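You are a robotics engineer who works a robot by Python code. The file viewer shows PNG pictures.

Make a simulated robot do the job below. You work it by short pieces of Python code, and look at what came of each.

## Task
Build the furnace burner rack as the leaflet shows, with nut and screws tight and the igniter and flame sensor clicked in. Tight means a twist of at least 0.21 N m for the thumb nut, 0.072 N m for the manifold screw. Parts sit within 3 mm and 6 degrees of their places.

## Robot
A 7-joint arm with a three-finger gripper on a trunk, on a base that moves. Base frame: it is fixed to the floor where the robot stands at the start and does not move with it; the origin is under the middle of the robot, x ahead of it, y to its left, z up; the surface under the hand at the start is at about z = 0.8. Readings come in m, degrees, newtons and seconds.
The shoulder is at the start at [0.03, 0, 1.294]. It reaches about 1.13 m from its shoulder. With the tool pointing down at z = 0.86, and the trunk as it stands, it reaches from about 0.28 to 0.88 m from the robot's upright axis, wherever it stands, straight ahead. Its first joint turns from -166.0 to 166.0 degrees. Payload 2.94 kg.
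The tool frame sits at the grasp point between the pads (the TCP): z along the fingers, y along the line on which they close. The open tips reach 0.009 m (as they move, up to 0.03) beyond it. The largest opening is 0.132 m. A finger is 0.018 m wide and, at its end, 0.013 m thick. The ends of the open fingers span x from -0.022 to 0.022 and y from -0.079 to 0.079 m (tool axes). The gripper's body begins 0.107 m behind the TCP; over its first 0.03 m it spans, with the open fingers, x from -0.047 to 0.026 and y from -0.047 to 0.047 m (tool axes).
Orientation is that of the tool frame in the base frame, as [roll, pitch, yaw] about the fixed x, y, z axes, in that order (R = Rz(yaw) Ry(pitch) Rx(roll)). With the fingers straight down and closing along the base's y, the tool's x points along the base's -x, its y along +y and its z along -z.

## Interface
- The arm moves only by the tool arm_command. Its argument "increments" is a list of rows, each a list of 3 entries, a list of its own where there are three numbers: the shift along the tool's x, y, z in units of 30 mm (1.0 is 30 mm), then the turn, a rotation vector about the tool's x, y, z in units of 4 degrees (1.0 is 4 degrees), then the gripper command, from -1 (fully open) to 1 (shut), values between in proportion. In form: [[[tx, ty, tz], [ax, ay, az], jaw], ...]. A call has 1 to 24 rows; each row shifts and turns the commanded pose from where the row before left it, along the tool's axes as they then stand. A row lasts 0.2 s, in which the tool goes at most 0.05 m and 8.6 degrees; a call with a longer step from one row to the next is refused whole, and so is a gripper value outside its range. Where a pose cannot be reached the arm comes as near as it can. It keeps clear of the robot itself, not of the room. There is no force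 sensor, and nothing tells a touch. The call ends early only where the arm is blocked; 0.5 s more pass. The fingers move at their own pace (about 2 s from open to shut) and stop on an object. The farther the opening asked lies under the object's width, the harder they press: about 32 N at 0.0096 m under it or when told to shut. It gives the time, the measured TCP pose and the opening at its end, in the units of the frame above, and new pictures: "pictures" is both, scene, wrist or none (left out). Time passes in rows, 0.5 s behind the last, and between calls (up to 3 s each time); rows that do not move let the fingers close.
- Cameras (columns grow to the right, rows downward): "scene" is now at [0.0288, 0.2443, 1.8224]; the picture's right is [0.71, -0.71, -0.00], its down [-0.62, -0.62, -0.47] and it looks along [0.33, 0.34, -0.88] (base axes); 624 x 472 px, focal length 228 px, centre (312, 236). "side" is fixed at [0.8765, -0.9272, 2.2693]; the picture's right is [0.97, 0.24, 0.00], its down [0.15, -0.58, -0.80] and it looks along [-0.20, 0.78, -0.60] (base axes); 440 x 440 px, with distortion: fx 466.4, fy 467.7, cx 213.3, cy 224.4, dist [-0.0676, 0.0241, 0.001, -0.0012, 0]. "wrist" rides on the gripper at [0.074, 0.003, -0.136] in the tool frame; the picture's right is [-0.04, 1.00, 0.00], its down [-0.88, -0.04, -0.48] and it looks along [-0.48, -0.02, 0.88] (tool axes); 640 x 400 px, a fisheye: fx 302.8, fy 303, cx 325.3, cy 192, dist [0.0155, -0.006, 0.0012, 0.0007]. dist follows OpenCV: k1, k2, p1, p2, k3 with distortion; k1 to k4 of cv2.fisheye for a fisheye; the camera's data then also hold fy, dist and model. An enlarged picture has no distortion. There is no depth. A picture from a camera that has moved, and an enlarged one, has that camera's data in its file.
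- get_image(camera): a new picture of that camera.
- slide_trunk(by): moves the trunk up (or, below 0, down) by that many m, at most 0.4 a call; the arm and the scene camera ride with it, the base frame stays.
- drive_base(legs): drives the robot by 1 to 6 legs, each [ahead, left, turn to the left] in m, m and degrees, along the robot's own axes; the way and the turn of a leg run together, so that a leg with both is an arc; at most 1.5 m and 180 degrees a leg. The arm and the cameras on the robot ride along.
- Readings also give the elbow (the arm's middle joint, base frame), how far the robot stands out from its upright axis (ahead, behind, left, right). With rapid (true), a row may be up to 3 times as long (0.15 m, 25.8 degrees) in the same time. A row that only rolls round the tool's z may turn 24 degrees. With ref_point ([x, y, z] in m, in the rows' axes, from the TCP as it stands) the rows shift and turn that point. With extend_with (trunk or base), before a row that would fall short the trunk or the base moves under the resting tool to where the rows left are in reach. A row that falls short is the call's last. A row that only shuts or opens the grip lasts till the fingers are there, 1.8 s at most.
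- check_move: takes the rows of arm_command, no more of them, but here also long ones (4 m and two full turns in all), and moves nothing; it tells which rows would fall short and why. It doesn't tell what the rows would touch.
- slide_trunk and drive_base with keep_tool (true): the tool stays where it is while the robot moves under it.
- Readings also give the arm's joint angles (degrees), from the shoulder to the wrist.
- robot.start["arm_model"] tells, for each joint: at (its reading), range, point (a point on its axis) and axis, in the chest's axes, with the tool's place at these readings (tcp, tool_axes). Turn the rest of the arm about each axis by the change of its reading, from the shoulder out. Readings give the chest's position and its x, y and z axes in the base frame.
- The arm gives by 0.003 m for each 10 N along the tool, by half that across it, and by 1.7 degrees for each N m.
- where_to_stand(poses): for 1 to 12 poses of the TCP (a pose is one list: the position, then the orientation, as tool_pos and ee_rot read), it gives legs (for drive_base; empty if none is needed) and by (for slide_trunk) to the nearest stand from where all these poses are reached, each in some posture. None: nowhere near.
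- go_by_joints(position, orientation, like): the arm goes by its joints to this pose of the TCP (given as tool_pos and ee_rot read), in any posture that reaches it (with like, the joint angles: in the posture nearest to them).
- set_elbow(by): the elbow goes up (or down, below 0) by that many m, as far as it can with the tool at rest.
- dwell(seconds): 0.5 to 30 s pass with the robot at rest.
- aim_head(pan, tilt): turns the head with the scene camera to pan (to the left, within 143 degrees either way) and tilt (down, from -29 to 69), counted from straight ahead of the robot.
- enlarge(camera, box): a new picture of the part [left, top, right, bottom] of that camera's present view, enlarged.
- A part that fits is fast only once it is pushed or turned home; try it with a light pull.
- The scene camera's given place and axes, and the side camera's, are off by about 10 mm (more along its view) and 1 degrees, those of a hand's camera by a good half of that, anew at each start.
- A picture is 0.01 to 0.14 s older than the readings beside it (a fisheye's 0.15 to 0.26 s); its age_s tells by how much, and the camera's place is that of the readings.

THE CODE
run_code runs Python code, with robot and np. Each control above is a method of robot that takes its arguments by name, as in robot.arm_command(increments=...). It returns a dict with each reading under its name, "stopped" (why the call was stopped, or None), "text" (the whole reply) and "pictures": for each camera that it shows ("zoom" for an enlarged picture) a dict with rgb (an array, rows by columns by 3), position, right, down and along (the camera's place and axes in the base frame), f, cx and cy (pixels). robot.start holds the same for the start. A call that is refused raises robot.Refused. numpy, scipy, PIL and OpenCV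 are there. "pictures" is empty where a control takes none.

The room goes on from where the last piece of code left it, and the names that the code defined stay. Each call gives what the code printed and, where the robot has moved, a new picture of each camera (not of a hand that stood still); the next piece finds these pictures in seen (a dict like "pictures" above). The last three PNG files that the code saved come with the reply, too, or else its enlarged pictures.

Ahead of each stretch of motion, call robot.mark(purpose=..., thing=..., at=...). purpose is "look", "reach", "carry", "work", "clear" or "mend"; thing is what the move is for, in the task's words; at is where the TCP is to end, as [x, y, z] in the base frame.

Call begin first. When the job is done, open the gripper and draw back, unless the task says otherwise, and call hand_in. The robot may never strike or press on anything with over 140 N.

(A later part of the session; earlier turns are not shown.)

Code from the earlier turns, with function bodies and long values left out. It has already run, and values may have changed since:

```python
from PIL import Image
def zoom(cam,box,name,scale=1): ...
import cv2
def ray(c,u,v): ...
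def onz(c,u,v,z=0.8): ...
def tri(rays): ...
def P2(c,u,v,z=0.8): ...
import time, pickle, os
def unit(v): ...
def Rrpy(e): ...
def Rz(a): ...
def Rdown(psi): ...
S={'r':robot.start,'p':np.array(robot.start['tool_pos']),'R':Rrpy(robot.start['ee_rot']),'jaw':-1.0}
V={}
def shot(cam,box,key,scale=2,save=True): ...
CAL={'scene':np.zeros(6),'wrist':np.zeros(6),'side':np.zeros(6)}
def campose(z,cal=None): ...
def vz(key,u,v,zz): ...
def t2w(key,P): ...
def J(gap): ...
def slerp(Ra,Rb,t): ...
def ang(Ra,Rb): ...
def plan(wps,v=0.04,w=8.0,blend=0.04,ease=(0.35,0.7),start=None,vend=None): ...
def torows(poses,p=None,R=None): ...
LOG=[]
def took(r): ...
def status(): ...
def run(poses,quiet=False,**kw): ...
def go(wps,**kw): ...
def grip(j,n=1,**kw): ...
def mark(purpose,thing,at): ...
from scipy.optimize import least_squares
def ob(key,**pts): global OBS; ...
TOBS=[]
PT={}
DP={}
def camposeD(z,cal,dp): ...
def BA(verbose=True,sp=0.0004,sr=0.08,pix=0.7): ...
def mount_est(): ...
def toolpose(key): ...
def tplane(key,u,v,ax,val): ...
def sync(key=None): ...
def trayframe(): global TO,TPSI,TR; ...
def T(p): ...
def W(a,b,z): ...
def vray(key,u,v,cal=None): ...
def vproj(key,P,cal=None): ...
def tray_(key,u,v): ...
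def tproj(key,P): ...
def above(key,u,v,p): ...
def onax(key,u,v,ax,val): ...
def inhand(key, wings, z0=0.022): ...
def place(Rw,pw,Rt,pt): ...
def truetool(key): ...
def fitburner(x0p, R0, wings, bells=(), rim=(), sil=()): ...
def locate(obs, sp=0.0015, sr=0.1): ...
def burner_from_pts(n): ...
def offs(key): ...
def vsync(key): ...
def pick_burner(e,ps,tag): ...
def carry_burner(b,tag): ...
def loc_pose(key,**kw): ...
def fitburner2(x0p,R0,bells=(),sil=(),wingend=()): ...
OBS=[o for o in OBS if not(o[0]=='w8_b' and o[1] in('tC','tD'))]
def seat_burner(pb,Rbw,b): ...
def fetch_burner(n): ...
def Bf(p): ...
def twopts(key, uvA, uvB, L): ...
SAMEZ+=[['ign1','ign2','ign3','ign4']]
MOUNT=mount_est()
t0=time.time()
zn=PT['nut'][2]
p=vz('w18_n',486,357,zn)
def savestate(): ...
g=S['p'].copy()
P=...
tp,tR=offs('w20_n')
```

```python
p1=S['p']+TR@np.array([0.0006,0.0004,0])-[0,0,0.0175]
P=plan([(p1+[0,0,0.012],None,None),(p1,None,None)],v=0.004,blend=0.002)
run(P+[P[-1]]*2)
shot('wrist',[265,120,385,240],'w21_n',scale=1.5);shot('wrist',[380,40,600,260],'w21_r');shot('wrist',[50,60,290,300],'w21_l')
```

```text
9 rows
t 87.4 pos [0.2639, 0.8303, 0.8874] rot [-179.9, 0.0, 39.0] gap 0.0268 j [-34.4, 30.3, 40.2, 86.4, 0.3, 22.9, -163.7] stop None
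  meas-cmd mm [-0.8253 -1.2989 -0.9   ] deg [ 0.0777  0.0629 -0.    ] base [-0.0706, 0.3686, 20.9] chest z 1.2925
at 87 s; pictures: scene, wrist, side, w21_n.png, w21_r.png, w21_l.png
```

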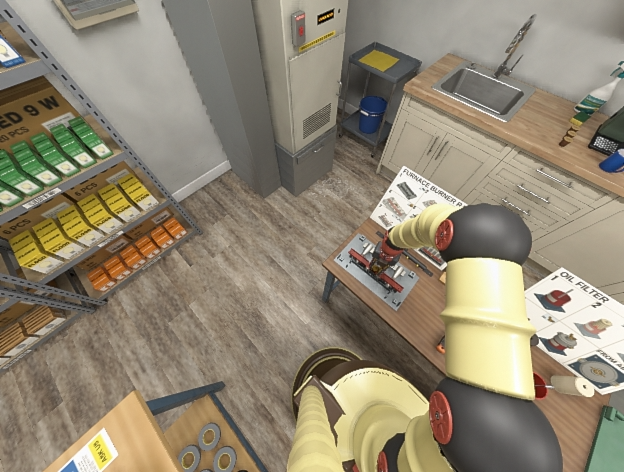

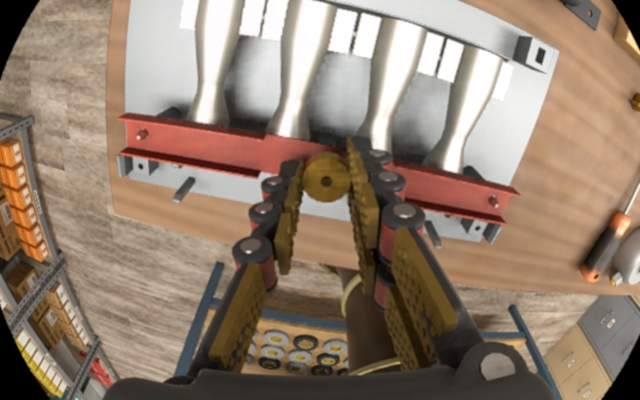

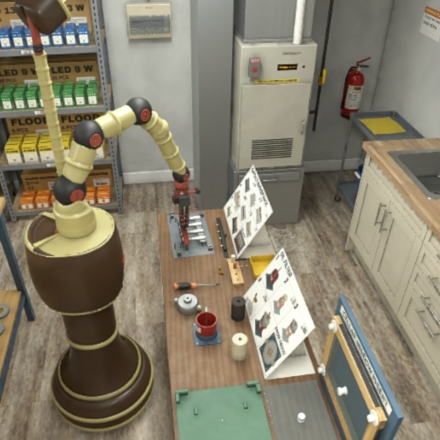

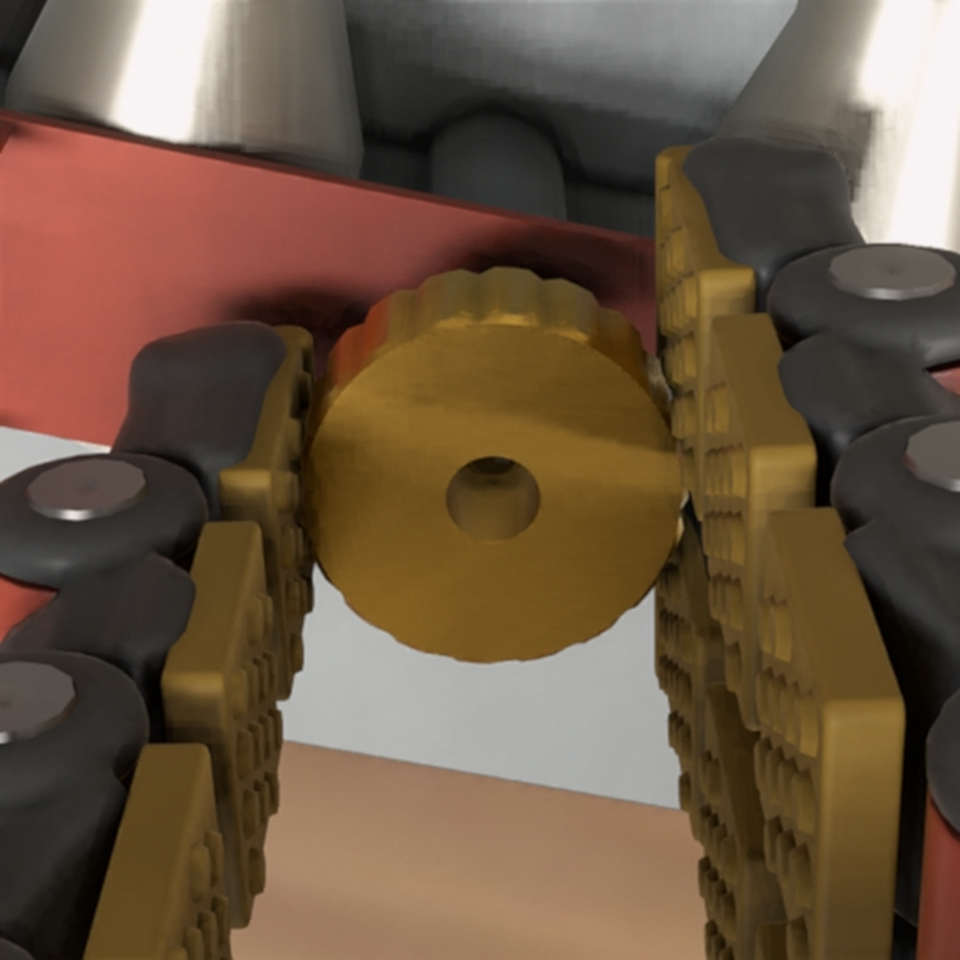

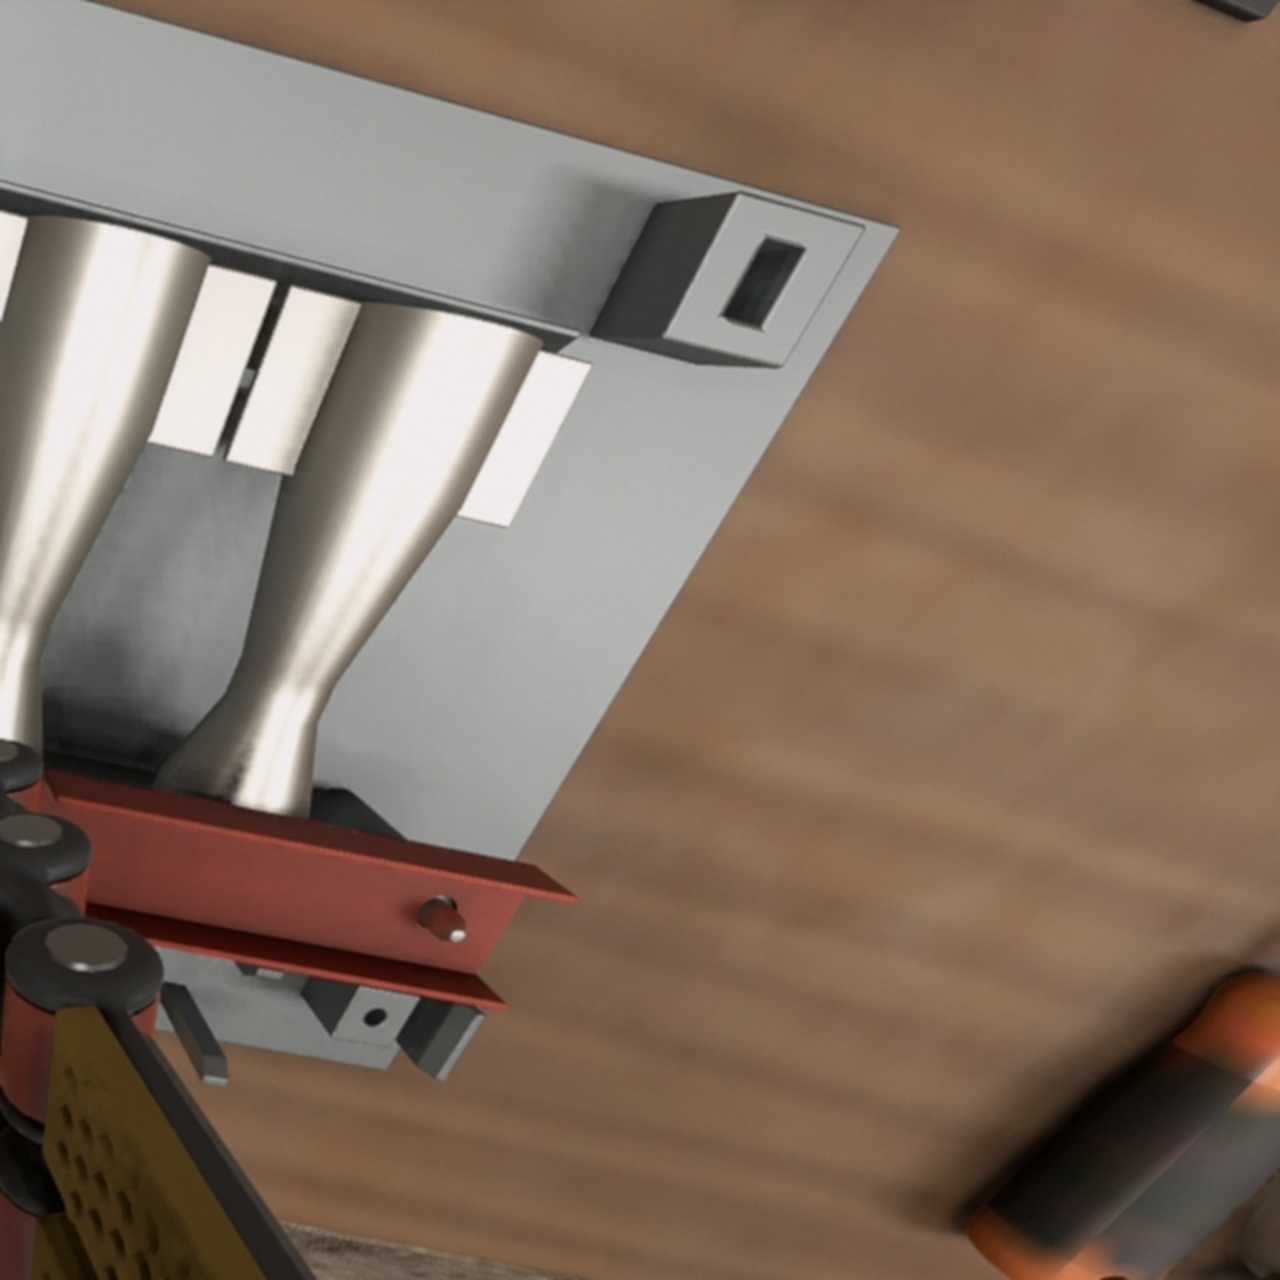

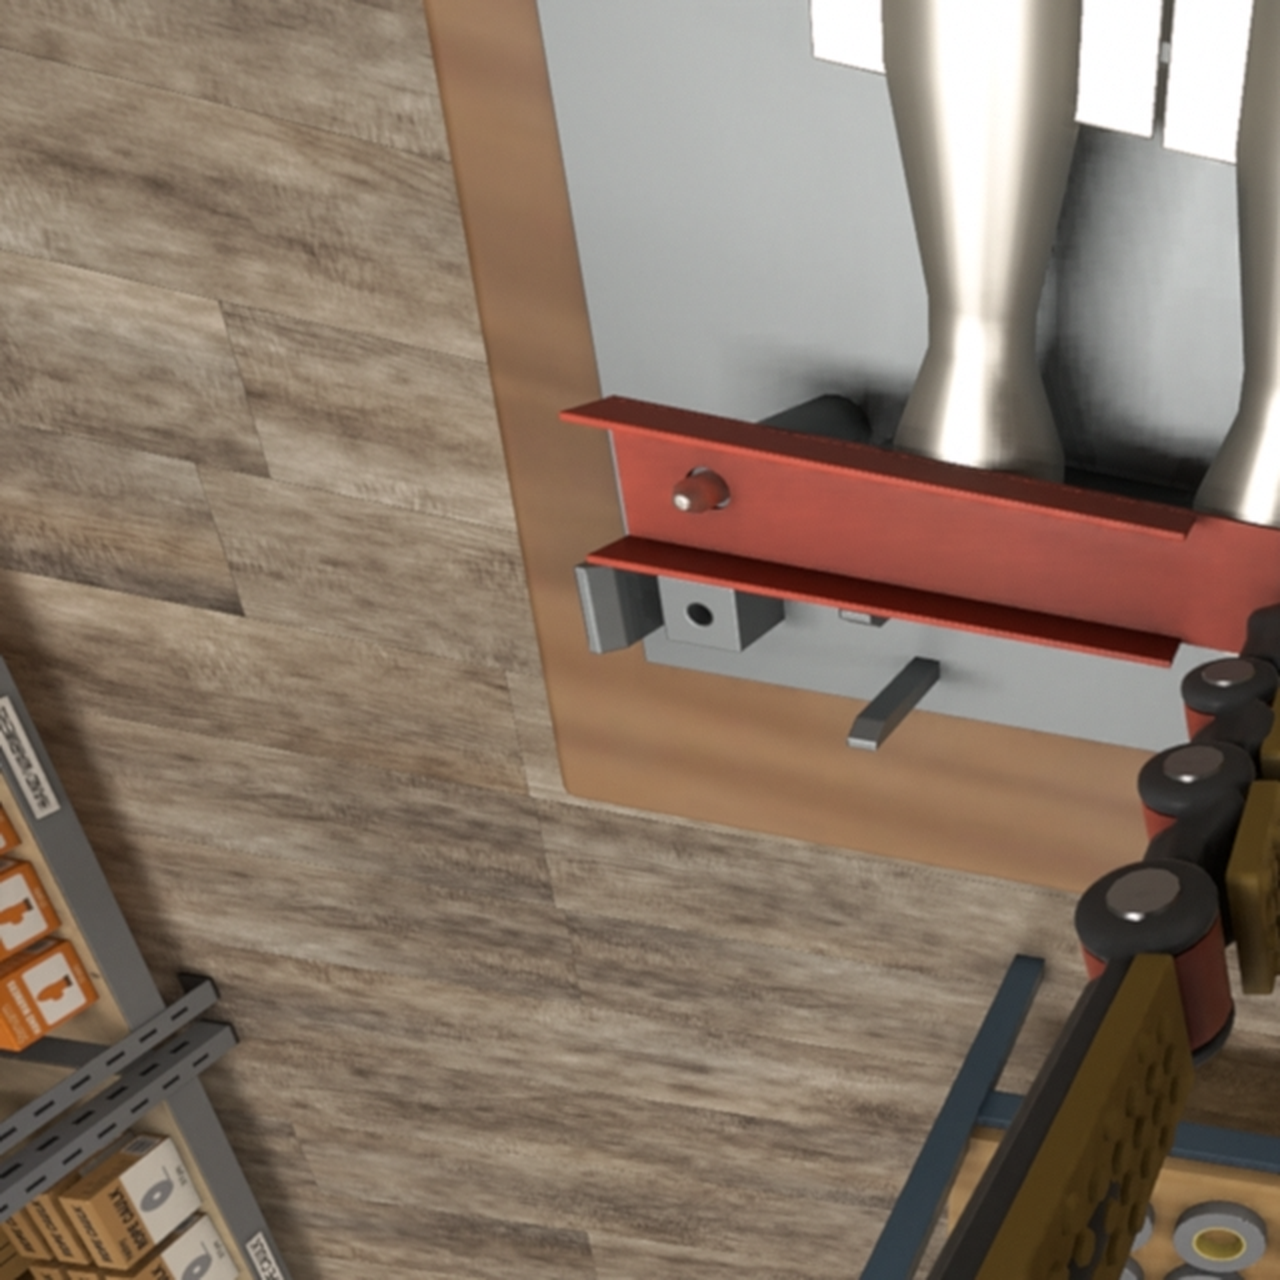

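```python
def fullproj(c,cam,P):
    o,M=campose(dict(c,cam=cam));q=(np.array(P)-o)@M
    if cam=='wrist':
        r=np.hypot(q[0],q[1]);th=np.arctan2(r,q[2]);d=c['dist'];td=th*(1+d[0]*th**2+d[1]*th**4+d[2]*th**6+d[3]*th**8)
        return np.array([c['cx']+c['f']*td*q[0]/max(r,1e-9),c['cy']+c['fy']*td*q[1]/max(r,1e-9)]),np.degrees(th)
    return np.array([c['cx']+c['f']*q[0]/q[2],c['cy']+c['f']*q[1]/q[2]]),0
FULL={}
def full(cam):
    k=(cam,S['id'])
    if k not in FULL: FULL[k]={a:b for a,b in robot.get_image(camera=cam)['pictures'][cam].items()}
    return FULL[k]
def look(cam,P,half,key,scale=2,save=True):
    uv,_=fullproj(full(cam),cam,P);Wd,H=(640,400) if cam=='wrist' else (624,472)
    hy=half if cam=='wrist' else half*0.756
    u=np.clip(uv[0],half,Wd-half);v=np.clip(uv[1],hy,H-hy)
    return shot(cam,[u-half,v-hy,u+half,v+hy],key,scale=scale,save=save)
def ortho(key,P,half,res,off=(0,0),color=False):
    n=int(round(half/res));g=np.arange(-n,n+1)*res
    A,B=np.meshgrid(g,g);Q=np.array(P)+np.c_[-B.ravel(),-A.ravel(),0*A.ravel()]@TR.T   # image up = +a, right = -b
    z=V[key];uv=(vproj(key,Q)+np.array(off)+.5)/z['scale']-.5
    im=z['rgb'] if color else cv2.cvtColor(z['rgb'],cv2.COLOR_RGB2GRAY).astype(np.float32)
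    ok=(uv.min()>=0) and (uv[:,0].max()<=im.shape[1]-1) and (uv[:,1].max()<=im.shape[0]-1)
    return cv2.remap(im,uv[:,0].reshape(A.shape).astype(np.float32),uv[:,1].reshape(A.shape).astype(np.float32),cv2.INTER_CUBIC),ok
MANUAL=None
def track(key,n,half=0.004,search=0.004,res=0.0001,refs=None):
    P=PT[n];z=V[key];d0=unit(camposeD(z,None,None)[0]-P);c=[]
    for k,m,u,v in OBS:
        if m==n and V[k]['cam']==z['cam'] and not V[k].get('auto') and k!=key:
            c.append((-unit(camposeD(V[k],None,None)[0]-P)@d0,k,u,v))
    if z['cam']=='scene': half,search,res=half*1.6,search,res*2
    I,ok=ortho(key,P,half+search,res);best=None
    if not ok: return None
    for _,k,u,v in sorted(c)[:4]:
        Tm,ok=ortho(k,P,half,res,off=np.array([u,v])-vproj(k,P))
        if not ok or Tm.std()<3: continue
        m=cv2.matchTemplate(I,Tm,cv2.TM_CCOEFF_NORMED);_,mx,_,(x,y)=cv2.minMaxLoc(m)
        if 0<x<m.shape[1]-1 and 0<y<m.shape[0]-1 and (best is None or mx>best[0]):
            sx=.5*(m[y,x-1]-m[y,x+1])/(m[y,x-1]-2*m[y,x]+m[y,x+1]);sy=.5*(m[y-1,x]-m[y+1,x])/(m[y-1,x]-2*m[y,x]+m[y+1,x])
            c0=(m.shape[0]-1)/2;best=(mx,vproj(key,P+TR@np.array([-(y+sy-c0)*res,-(x+sx-c0)*res,0])),k)
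    return best
TRACK=['FL','FR','BL','BR','holeL','holeR','sockL','sockR','sockL2','sockL3','sockR3','sockR4','pinL','pinR','manL','manR','wing','scr1','scr2','sdHole','sensTop']
def auto(names=None,cam='wrist',thr=0.88,verbose=True,keep=False):
    names=names or TRACK;c=full(cam);obs=[];DP.pop((cam,S['id']),None)
    for n in names:
        uv,th=fullproj(c,cam,PT[n])
        if th>60 or not(8<uv[0]<632 and 8<uv[1]<392): continue
        key='%s%d_%s'%(cam[0],S['id'],n);look(cam,PT[n],45 if cam=='wrist' else 40,key,save=False);V[key]['auto']=True
        b=track(key,n)
        if b and b[0]>thr: obs.append((key,n,*b[1]))
        else: V.pop(key)
    def fit(obs):
        pid=(cam,S['id'])
        def f(x):
            DP[pid]=x;E=[]
            for k,n,u,v in obs:
                o,d=vray(k,u,v);w=PT[n]-o;E.append(np.cross(d,w)/(0.00012+0.0005*np.linalg.norm(w)))
            return np.r_[np.concatenate(E),x[:3]/0.0012,x[3:]/np.radians(0.08)]
        s=least_squares(f,np.zeros(6),x_scale=1e-3,loss='soft_l1',f_scale=1.5);DP[pid]=s.x
        return np.linalg.norm(s.fun[:-6].reshape(-1,3),axis=1)
    if not obs: print('nothing tracked');return None
    e=fit(obs)
    while e.max()>3 and len(obs)>2: obs.pop(int(e.argmax()));e=fit(obs)
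    if keep: OBS.extend(obs)
    if verbose: print('tracked',[(o[1],round(float(x),1)) for o,x in zip(obs,e)])
    if cam=='wrist':
        tp,tR=offs(obs[0][0]);S['true']=(tp,tR);print('  true TCP in tray',T(tp));return tp,tR
ob('w21_r',BR=(901,229),sockR=(764,283),sockR1=(865,226),sockR2=(782,367),sockR3=(663,337),sockR4=(738,192),pinR=(458,935),holeR=(375,1017),FR=(388,1069))
ob('w21_l',pinL=(682,501),holeL=(700,614),FL=(646,661))
loc_pose('w21_n');tp,tR=offs('w21_n');print(T(tp))
t0=time.time();auto();print(time.time()-t0)
Image.fromarray(V['w21_n']['rgb'][::4,::4]).save('x.png')
```

```text
locate [-0.0323 -0.0449 -0.5031] [0.0143 0.1088 0.053 ] resid [-0.8  0.3 -0.4 -1.6 -0.4  1.3 -0.6 -0.7  0.4 -1.4  0.6  0.7  1.5  0.7  0.8  0.3 -0.4  0.1 -0.4  0.6 -0.2 -0.2  0.6 -0.7]
true-cmd [-0.7281 -0.0696 -1.431 ] [ 0.0707  0.0972 -0.0078]
[0.     0.0007 0.8869]
tracked [('FL', 1.1), ('FR', 2.4), ('BR', 1.1), ('holeL', 0.3), ('holeR', 0.5), ('sockR', 2.3), ('sockR3', 1.5), ('sockR4', 0.8), ('pinL', 1.0), ('pinR', 1.1), ('manR', 0.4), ('sdHole', 0.3)]
true-cmd [-0.6778  0.0148 -1.4566] [0.0286 0.0831 0.0011]
  true TCP in tray [0.0001 0.0008 0.8868]
20.99775767326355
at 87 s; pictures: x.png
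```

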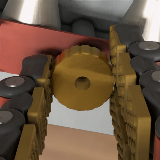

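```python
mark('work','thumb nut',S['p']-[0,0,0.009])
p1=S['p']-[0,0,0.005]
P=plan([(p1,None,None)],v=0.002,ease=())
run(P+[P[-1]]*2)
auto(['FL','BR','holeL','holeR','sockR4','pinL','pinR','manR'])
shot('wrist',[265,120,385,240],'w22_n',scale=1.5)
```

```text
5 rows
t 88.5 pos [0.2629, 0.8301, 0.8822] rot [-180.0, 0.1, 39.0] gap 0.0268 j [-34.5, 30.9, 40.3, 86.0, 0.2, 22.8, -163.5] stop None
  meas-cmd mm [-1.8253 -1.4989 -1.1   ] deg [-0.0629  0.0777 -0.    ] base [-0.0706, 0.3686, 20.9] chest z 1.2925
tracked [('FL', 1.1), ('BR', 1.2), ('holeL', 0.2), ('holeR', 0.4), ('sockR4', 0.1), ('pinL', 1.3), ('pinR', 0.7)]
true-cmd [-0.9902 -0.4611 -0.7525] [-0.1103  0.1424 -0.0164]
  true TCP in tray [-0.0004  0.0005  0.8825]
at 89 s; pictures: scene, wrist, side, w22_n.png
```

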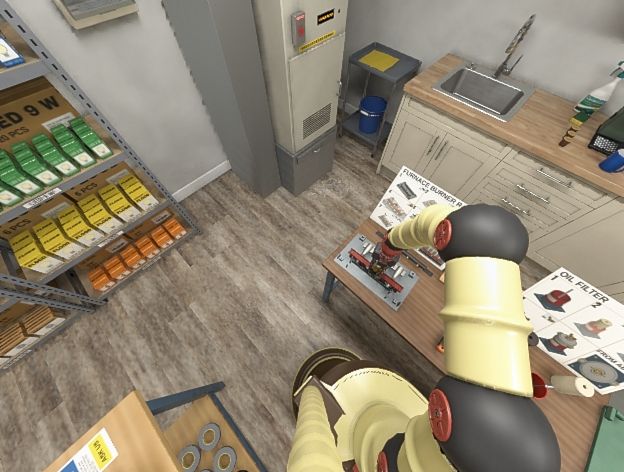

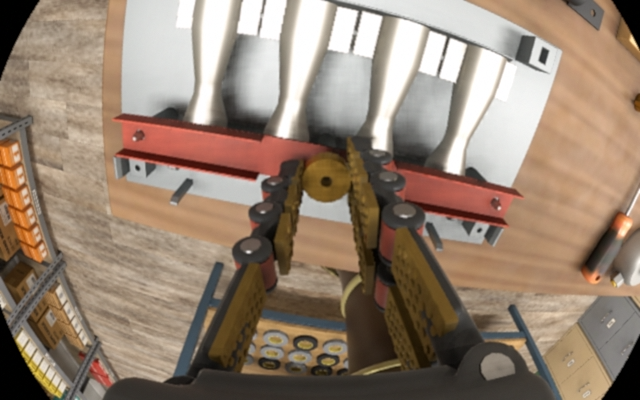

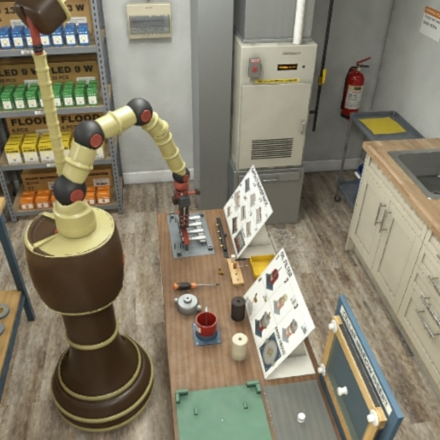

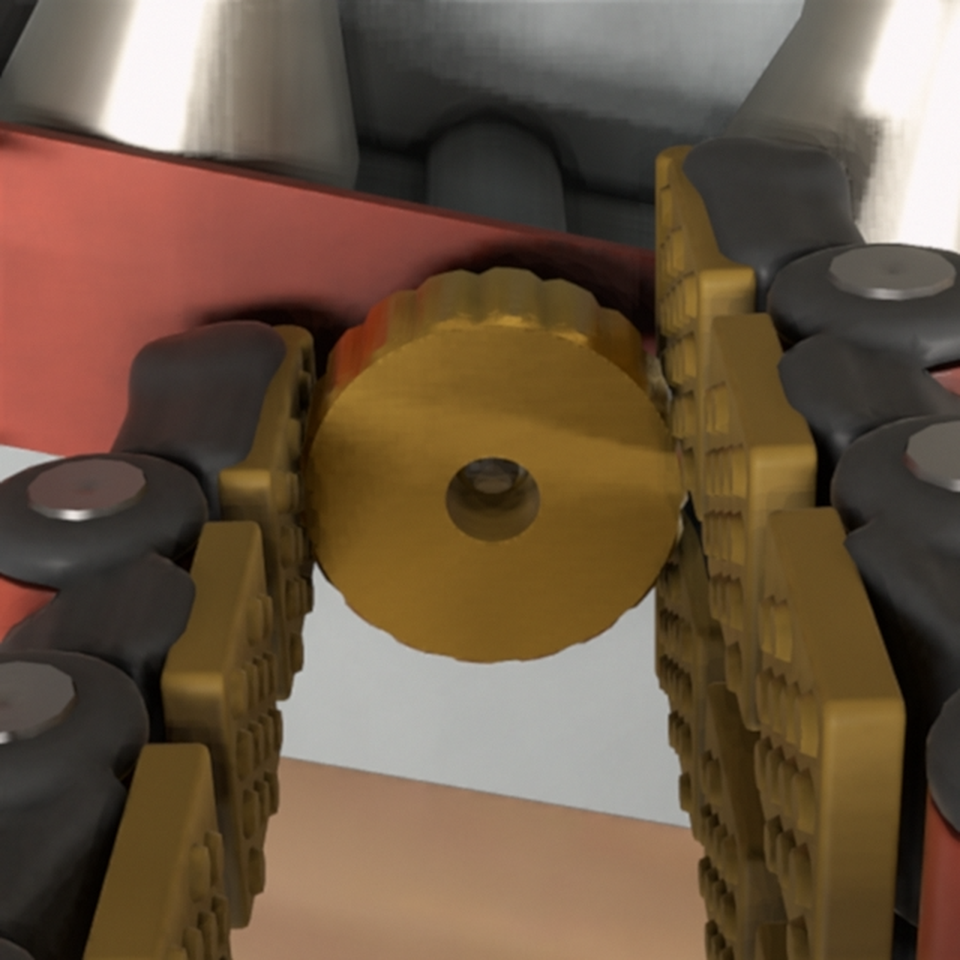

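```python
def roll(deg,step=22.0,dz=0.0,jaw=None,settle=1):
    n=int(np.ceil(abs(deg)/step+0.8));w=np.ones(n);w[0]=w[-1]=0.6;w=np.cumsum(w)/w.sum()
    j=S['jaw'] if jaw is None else jaw
    P=[(S['p']+[0,0,dz*t],S['R']@Rz(deg*t),j) for t in w]
    return P+[P[-1]]*settle
p1=S['p']+TR@np.array([0.0004,-0.0004,0])-[0,0,0.002]
S0=(S['p'],S['R'],S['jaw'])
pre=[(p1,S['R'],J(0.0218))]
S['p'],S['jaw']=p1,J(0.0218);P=roll(330,settle=2);S['p'],S['R'],S['jaw']=S0
run(pre+P)
NT=['FL','FR','BL','BR','holeL','holeR','sockL','sockR4','pinL','pinR','manR','manL']
auto(NT)
shot('wrist',[265,120,385,240],'w23_n',scale=1.5)
```

```text
19 rows
t 92.6 pos [0.2632, 0.8311, 0.8811] rot [179.9, 0.3, 68.8] gap 0.0268 j [-34.5, 31.0, 40.6, 85.5, -0.2, 22.9, 167.0] stop None
  meas-cmd mm [-2.0569 -0.3055 -0.2   ] deg [-0.3159  0.0147 -0.1997] base [-0.0707, 0.3687, 20.9] chest z 1.2935
tracked [('FL', 0.6), ('BR', 0.5), ('holeL', 0.2), ('pinL', 0.8), ('manR', 1.5)]
true-cmd [-1.8435 -0.1976 -0.084 ] [-0.1796 -0.0234  0.0818]
  true TCP in tray [-0.0007  0.0007  0.8812]
at 93 s; pictures: scene, wrist, side, w23_n.png
```

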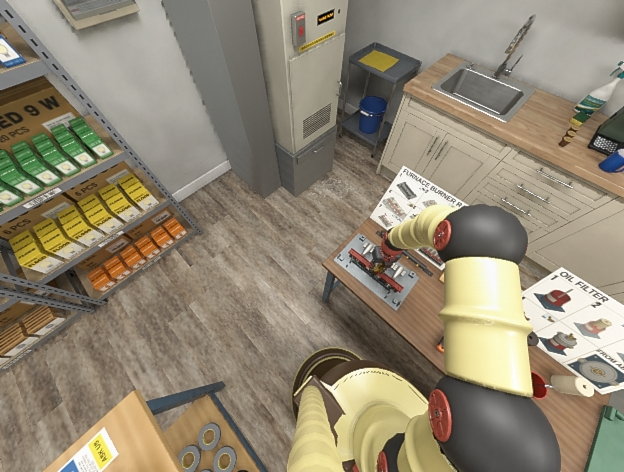

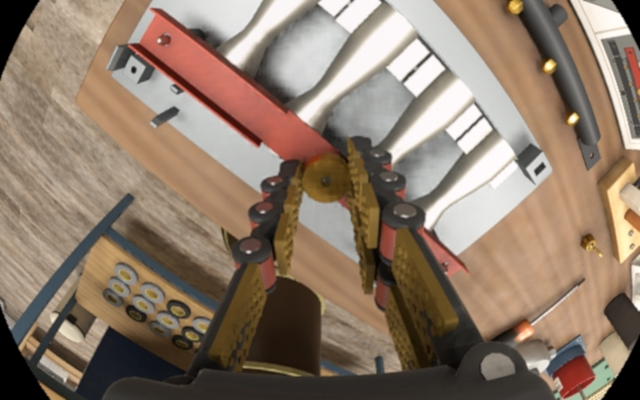

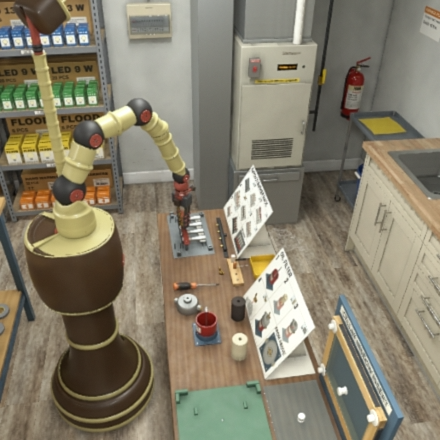

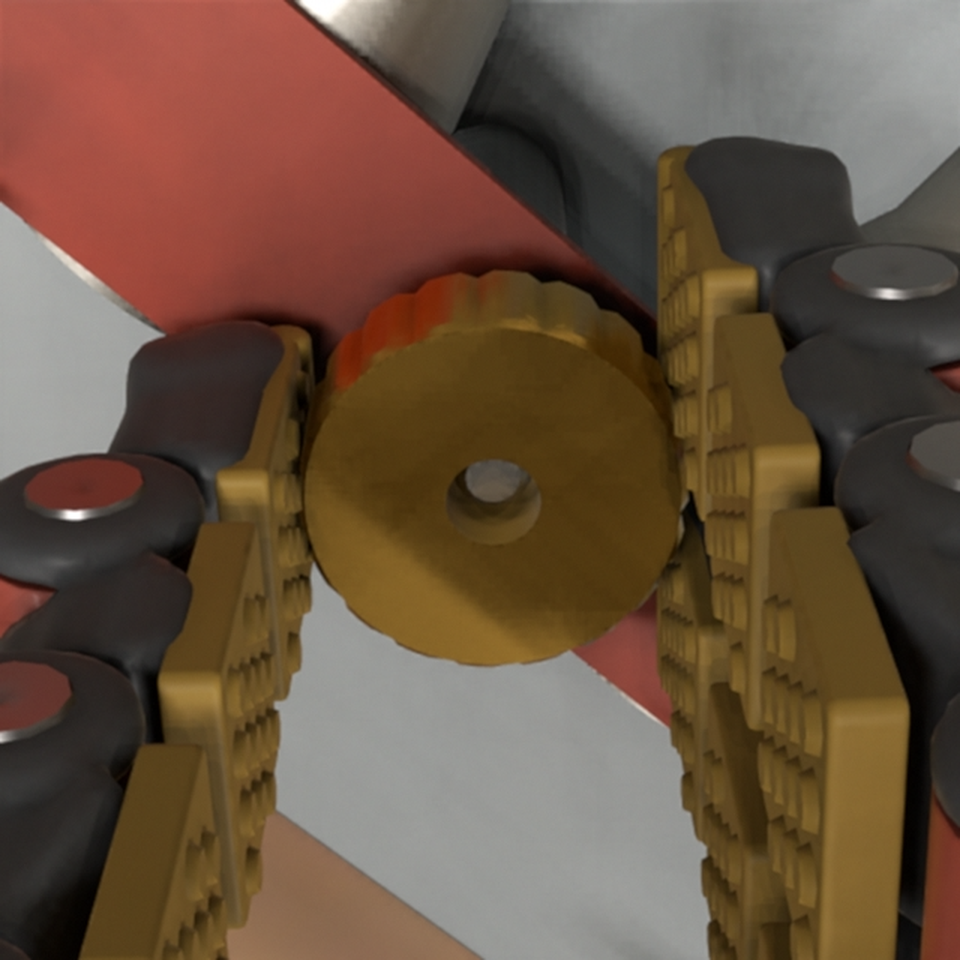

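```python
def seq(*steps):
    S0=(S['p'],S['R'],S['jaw']);P=[]
    for f in steps:
        Q=f();P+=Q;S['p'],S['R'],S['jaw']=Q[-1]
    S['p'],S['R'],S['jaw']=S0;return P
def jawrow(gap): return [(S['p'],S['R'],J(gap))]
def nutstroke(deg=330,gap=0.0218,dz=-0.001):
    run(seq(lambda:jawrow(0.034),lambda:roll(-330,step=23.5,settle=1),lambda:jawrow(gap)),quiet=True)
    run(seq(lambda:[(S['p']+[0,0,dz],S['R'],S['jaw'])],lambda:roll(deg,step=23.5,settle=2)))
mark('work','thumb nut',S['p']-[0,0,0.003])
nutstroke(dz=-0.0008)
shot('wrist',[265,120,385,240],'w24_n',scale=1.5)
auto(['FL','BR','holeL','pinL','manR','sockR4'])
```

```text
18 rows
t 101.6 pos [0.2636, 0.8303, 0.8792] rot [-179.7, 0.1, 69.1] gap 0.0268 j [-34.4, 30.9, 41.2, 85.1, 0.4, 22.7, 166.2] stop None
  meas-cmd mm [-1.6569 -1.1055 -1.3   ] deg [0.0139 0.3159 0.0997] base [-0.0706, 0.3686, 20.9] chest z 1.2929
tracked [('FL', 1.1), ('BR', 1.3), ('holeL', 0.4), ('pinL', 0.5), ('manR', 0.9)]
true-cmd [-1.4561  0.7963 -2.1056] [-0.0715  0.1017  0.0414]
  true TCP in tray [0.0001 0.0014 0.8784]
at 102 s; pictures: scene, wrist, side, w24_n.png
```

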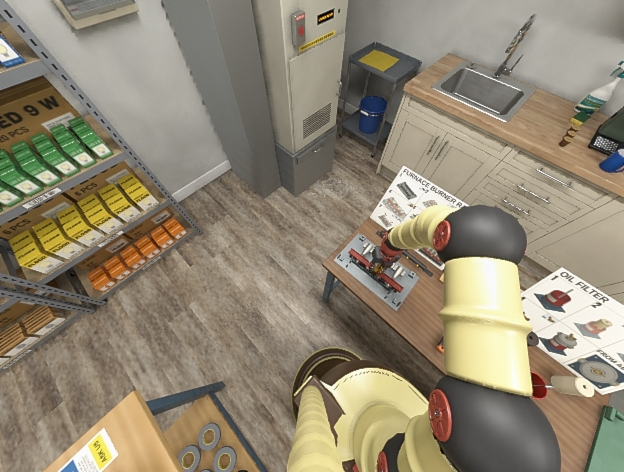

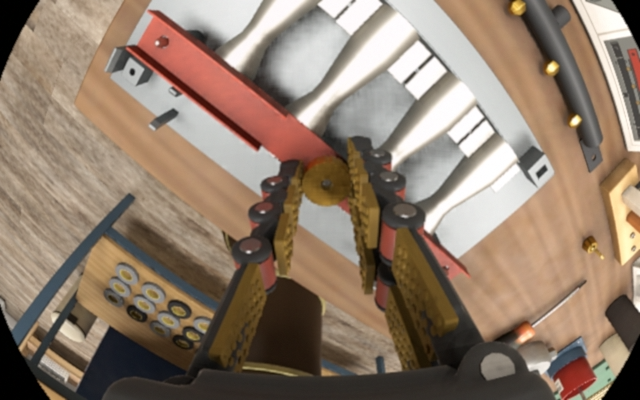

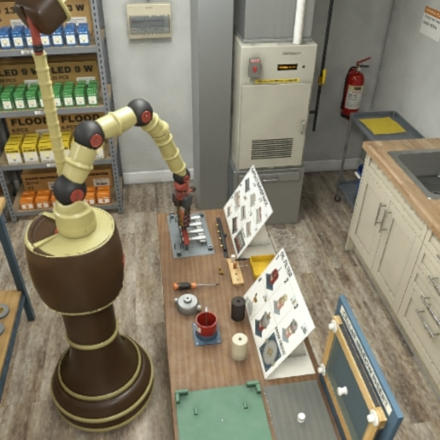

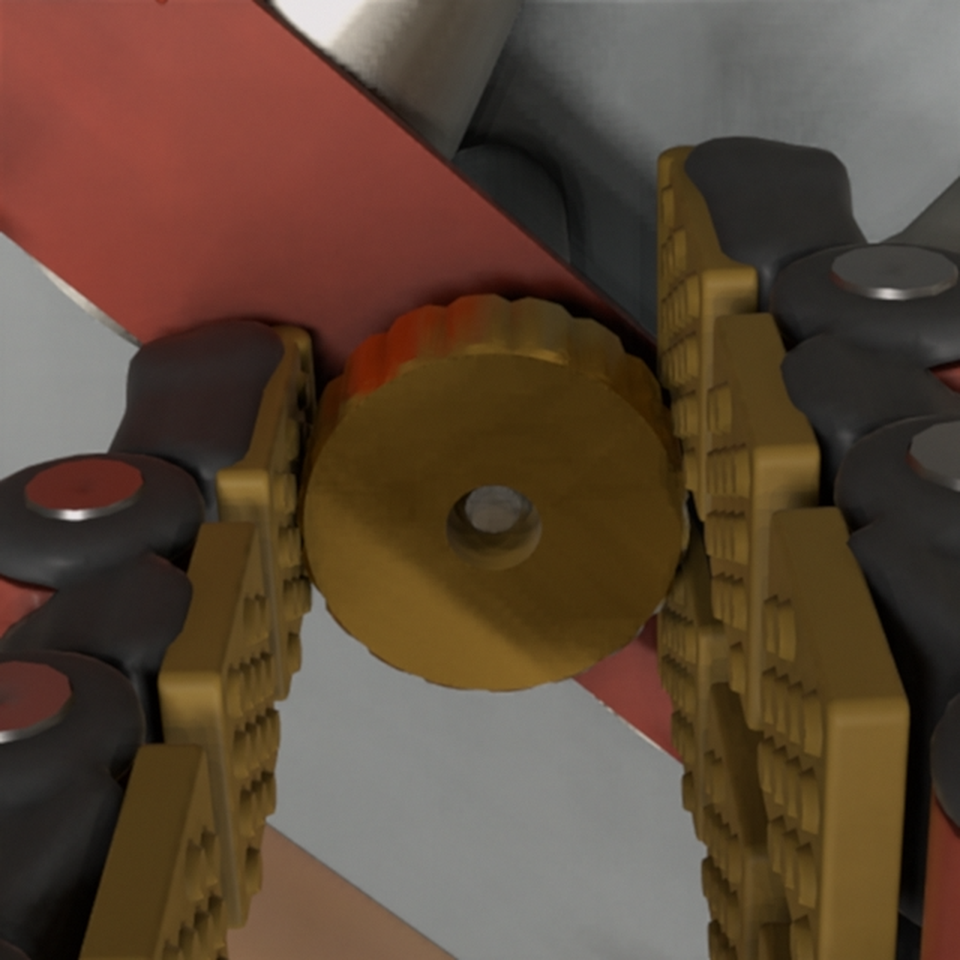

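```python
shot('wrist',[305,160,345,200],'w24_h',scale=1)
shot('side',[185,215,225,255],'d24',scale=2);shot('scene',[355,250,400,285],'s24')
print(T(above('w24_n',494,528,PT['stud'])),T(above('w24_n',494,509,PT['stud'])))
print(T(above('w23_n',494,502,PT['stud'])),T(above('w23_n',494,480,PT['stud'])))
print(T(above('w22_n',492,499,PT['stud'])),T(above('w22_n',492,474,PT['stud'])))
# bar top: triangulate flange foot corners
print([T(tri([vray('w21_r',*a),vray('w21_l',*b)])[0]) for a,b in []])
p,e=tri([vray('w21_l',615,397),vray('s18',330,218)]);print(T(p),e)
p,e=tri([vray('w21_l',560,414),vray('s18',330,218)]);print(T(p),e)
print(T(above('w21_l',706,490,PT['pinL'])),T(above('w21_r',439,917,PT['pinR'])))
```

```text
[-0.0002  0.0004  0.863 ] [-0.0002  0.0004  0.8601]
[-0.0001  0.0003  0.8639] [-0.0001  0.0003  0.8604]
[0.0001 0.0001 0.8653] [0.0001 0.0001 0.8613]
[]
[0.0148 0.1389 0.8485] [0.0021448026927755144, 0.0021448026927756484]
[0.0124 0.1394 0.857 ] [0.00021937260901879325, 0.00021937260901848152]
[-0.0001  0.1249  0.8467] [-0.0001 -0.125   0.8465]
at 102 s; pictures: w24_h.png, d24.png, s24.png
```

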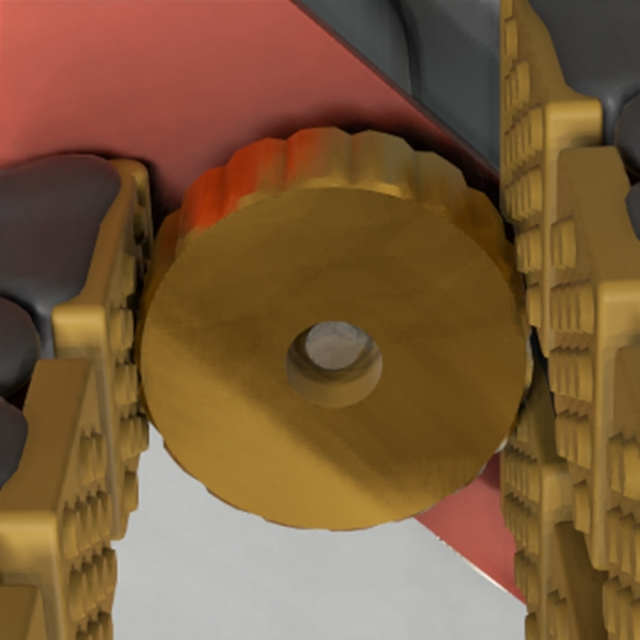

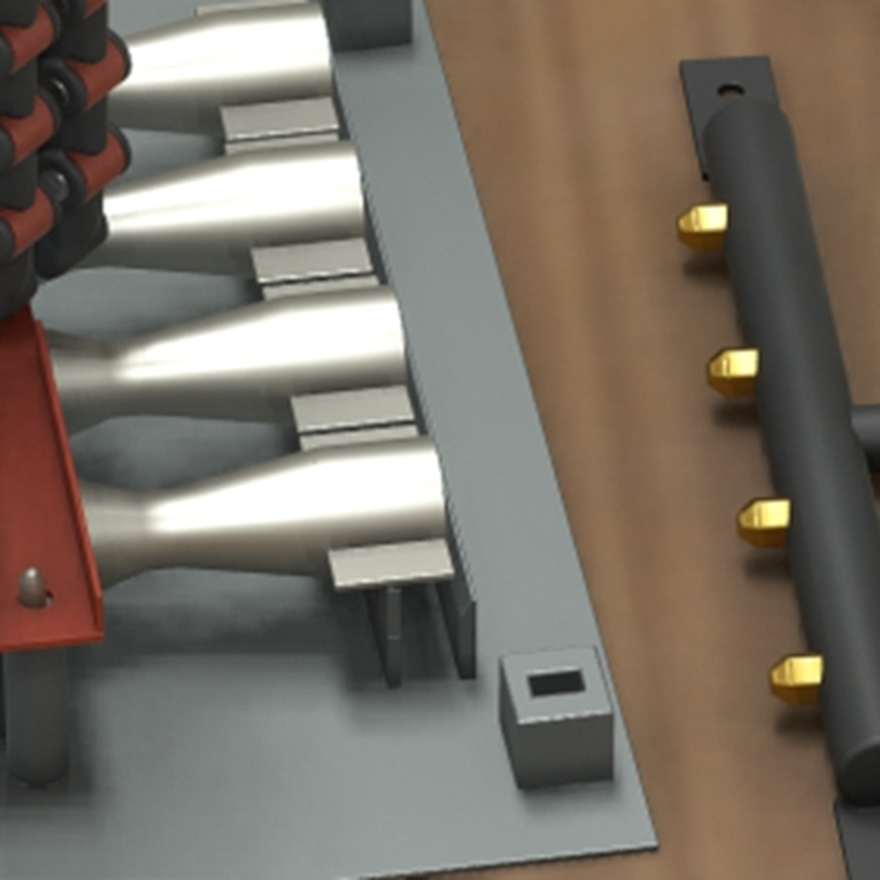

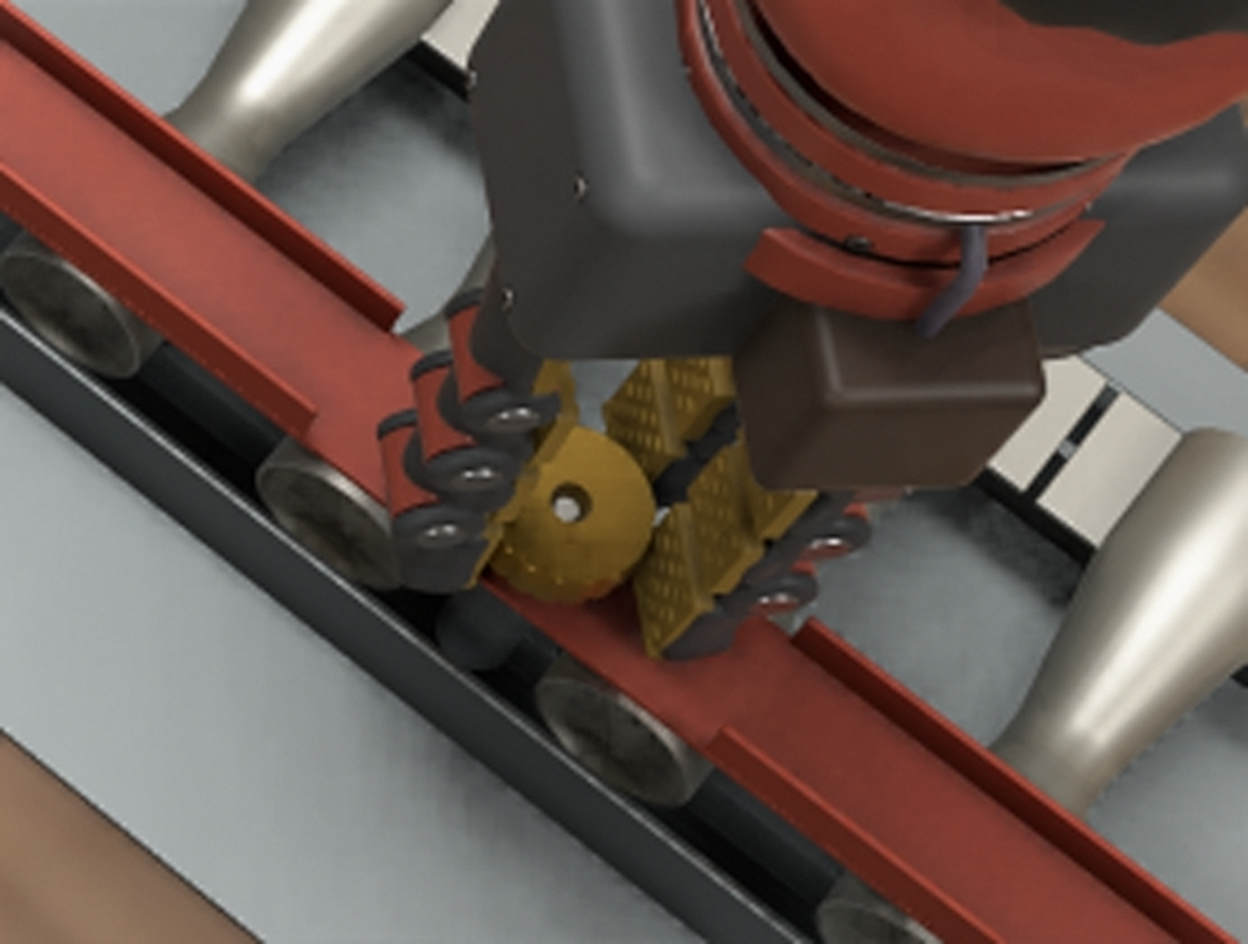

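```python
def nutstroke2(tag,deg=330,gap=0.0218,shift=(0,0,0),dz=-0.0006):
    run(seq(lambda:jawrow(0.034),lambda:[(S['p']+np.array(shift),S['R'],S['jaw'])] if np.any(shift) else roll(-12,settle=0)[-1:],lambda:roll(-330 if np.any(shift) else -318,step=23.5,settle=1),lambda:jawrow(gap)*2),quiet=True)
    shot('wrist',[305,160,345,200],tag+'_h0',scale=1)
    run(seq(lambda:roll(deg,step=23.5,settle=2)))
    shot('wrist',[305,160,345,200],tag+'_h1',scale=1)
    Image.fromarray(np.hstack([V[tag+'_h0']['rgb'],V[tag+'_h1']['rgb']])).save(tag+'_hh.png');os.remove(tag+'_h0.png');os.remove(tag+'_h1.png')
nutstroke2('w25',shift=TR@np.array([0,-0.0008,0]))
auto(['FL','BR','holeL','pinL','manR','sockR4'])
```

```text
17 rows
t 110.3 pos [0.2637, 0.83, 0.8801] rot [-179.9, 0.1, 68.7] gap 0.0268 j [-34.3, 30.3, 41.9, 84.8, 0.5, 22.7, 166.3] stop None
  meas-cmd mm [-1.8951 -0.6805 -0.4   ] deg [-0.0572  0.1293 -0.3001] base [-0.0707, 0.3687, 21.0] chest z 1.293
tracked [('FL', 0.7), ('BR', 1.0), ('holeL', 0.5), ('pinL', 0.7)]
true-cmd [-1.8508  0.7667 -1.5582] [-0.0151  0.1915  0.3158]
  true TCP in tray [-0.0003  0.0008  0.8789]
at 110 s; pictures: scene, wrist, side, w25_hh.png
```

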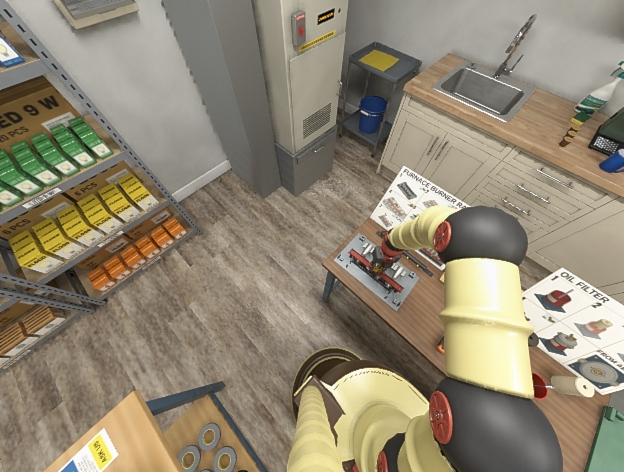

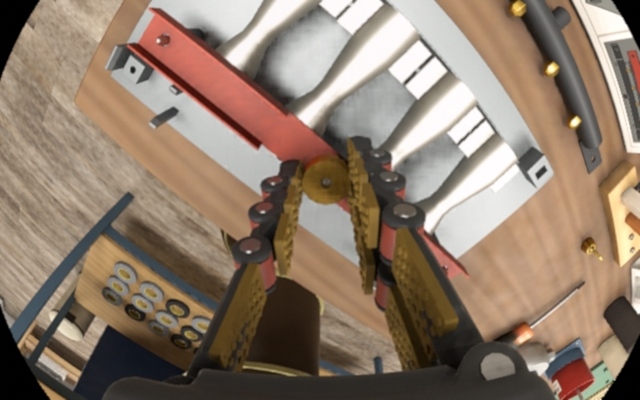

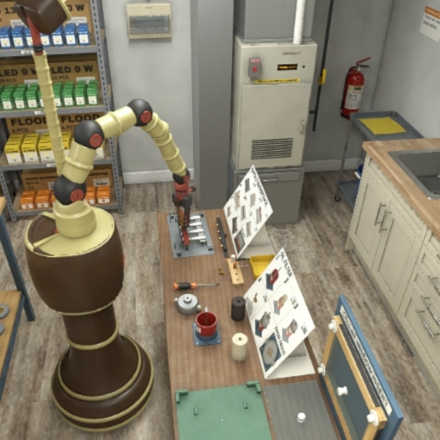

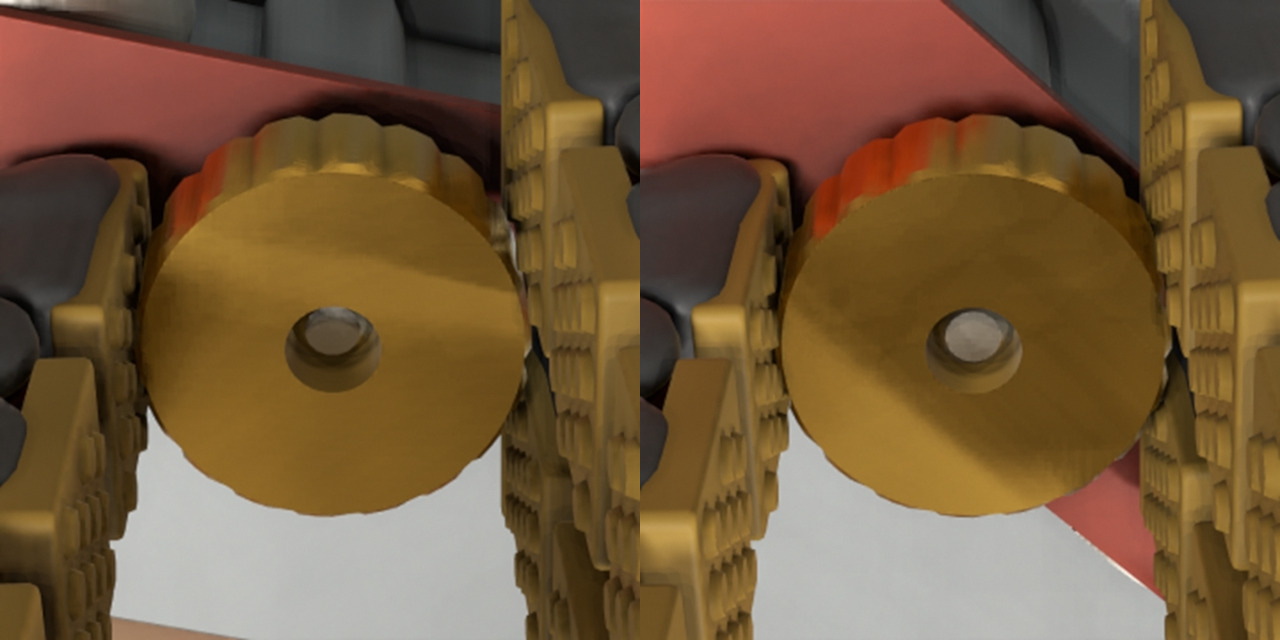

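```python
nutstroke2('w26')
auto(['FL','BR','holeL','pinL','manR','sockR4'])
```

```text
17 rows
t 119.2 pos [0.2648, 0.8308, 0.8799] rot [-179.7, -0.2, 68.8] gap 0.0268 j [-34.3, 29.8, 42.7, 84.4, 0.9, 22.5, 165.8] stop None
  meas-cmd mm [-0.7951  0.1195 -0.6   ] deg [ 0.2946  0.2079 -0.1995] base [-0.0706, 0.3687, 20.9] chest z 1.2946
tracked [('FL', 0.8), ('BR', 0.9), ('holeL', 0.5), ('pinL', 0.8), ('manR', 2.1)]
true-cmd [-1.3831  1.2433 -0.8733] [0.345  0.1448 0.3721]
  true TCP in tray [0.0004 0.001  0.8796]
at 119 s; pictures: scene, wrist, side, w26_hh.png
```

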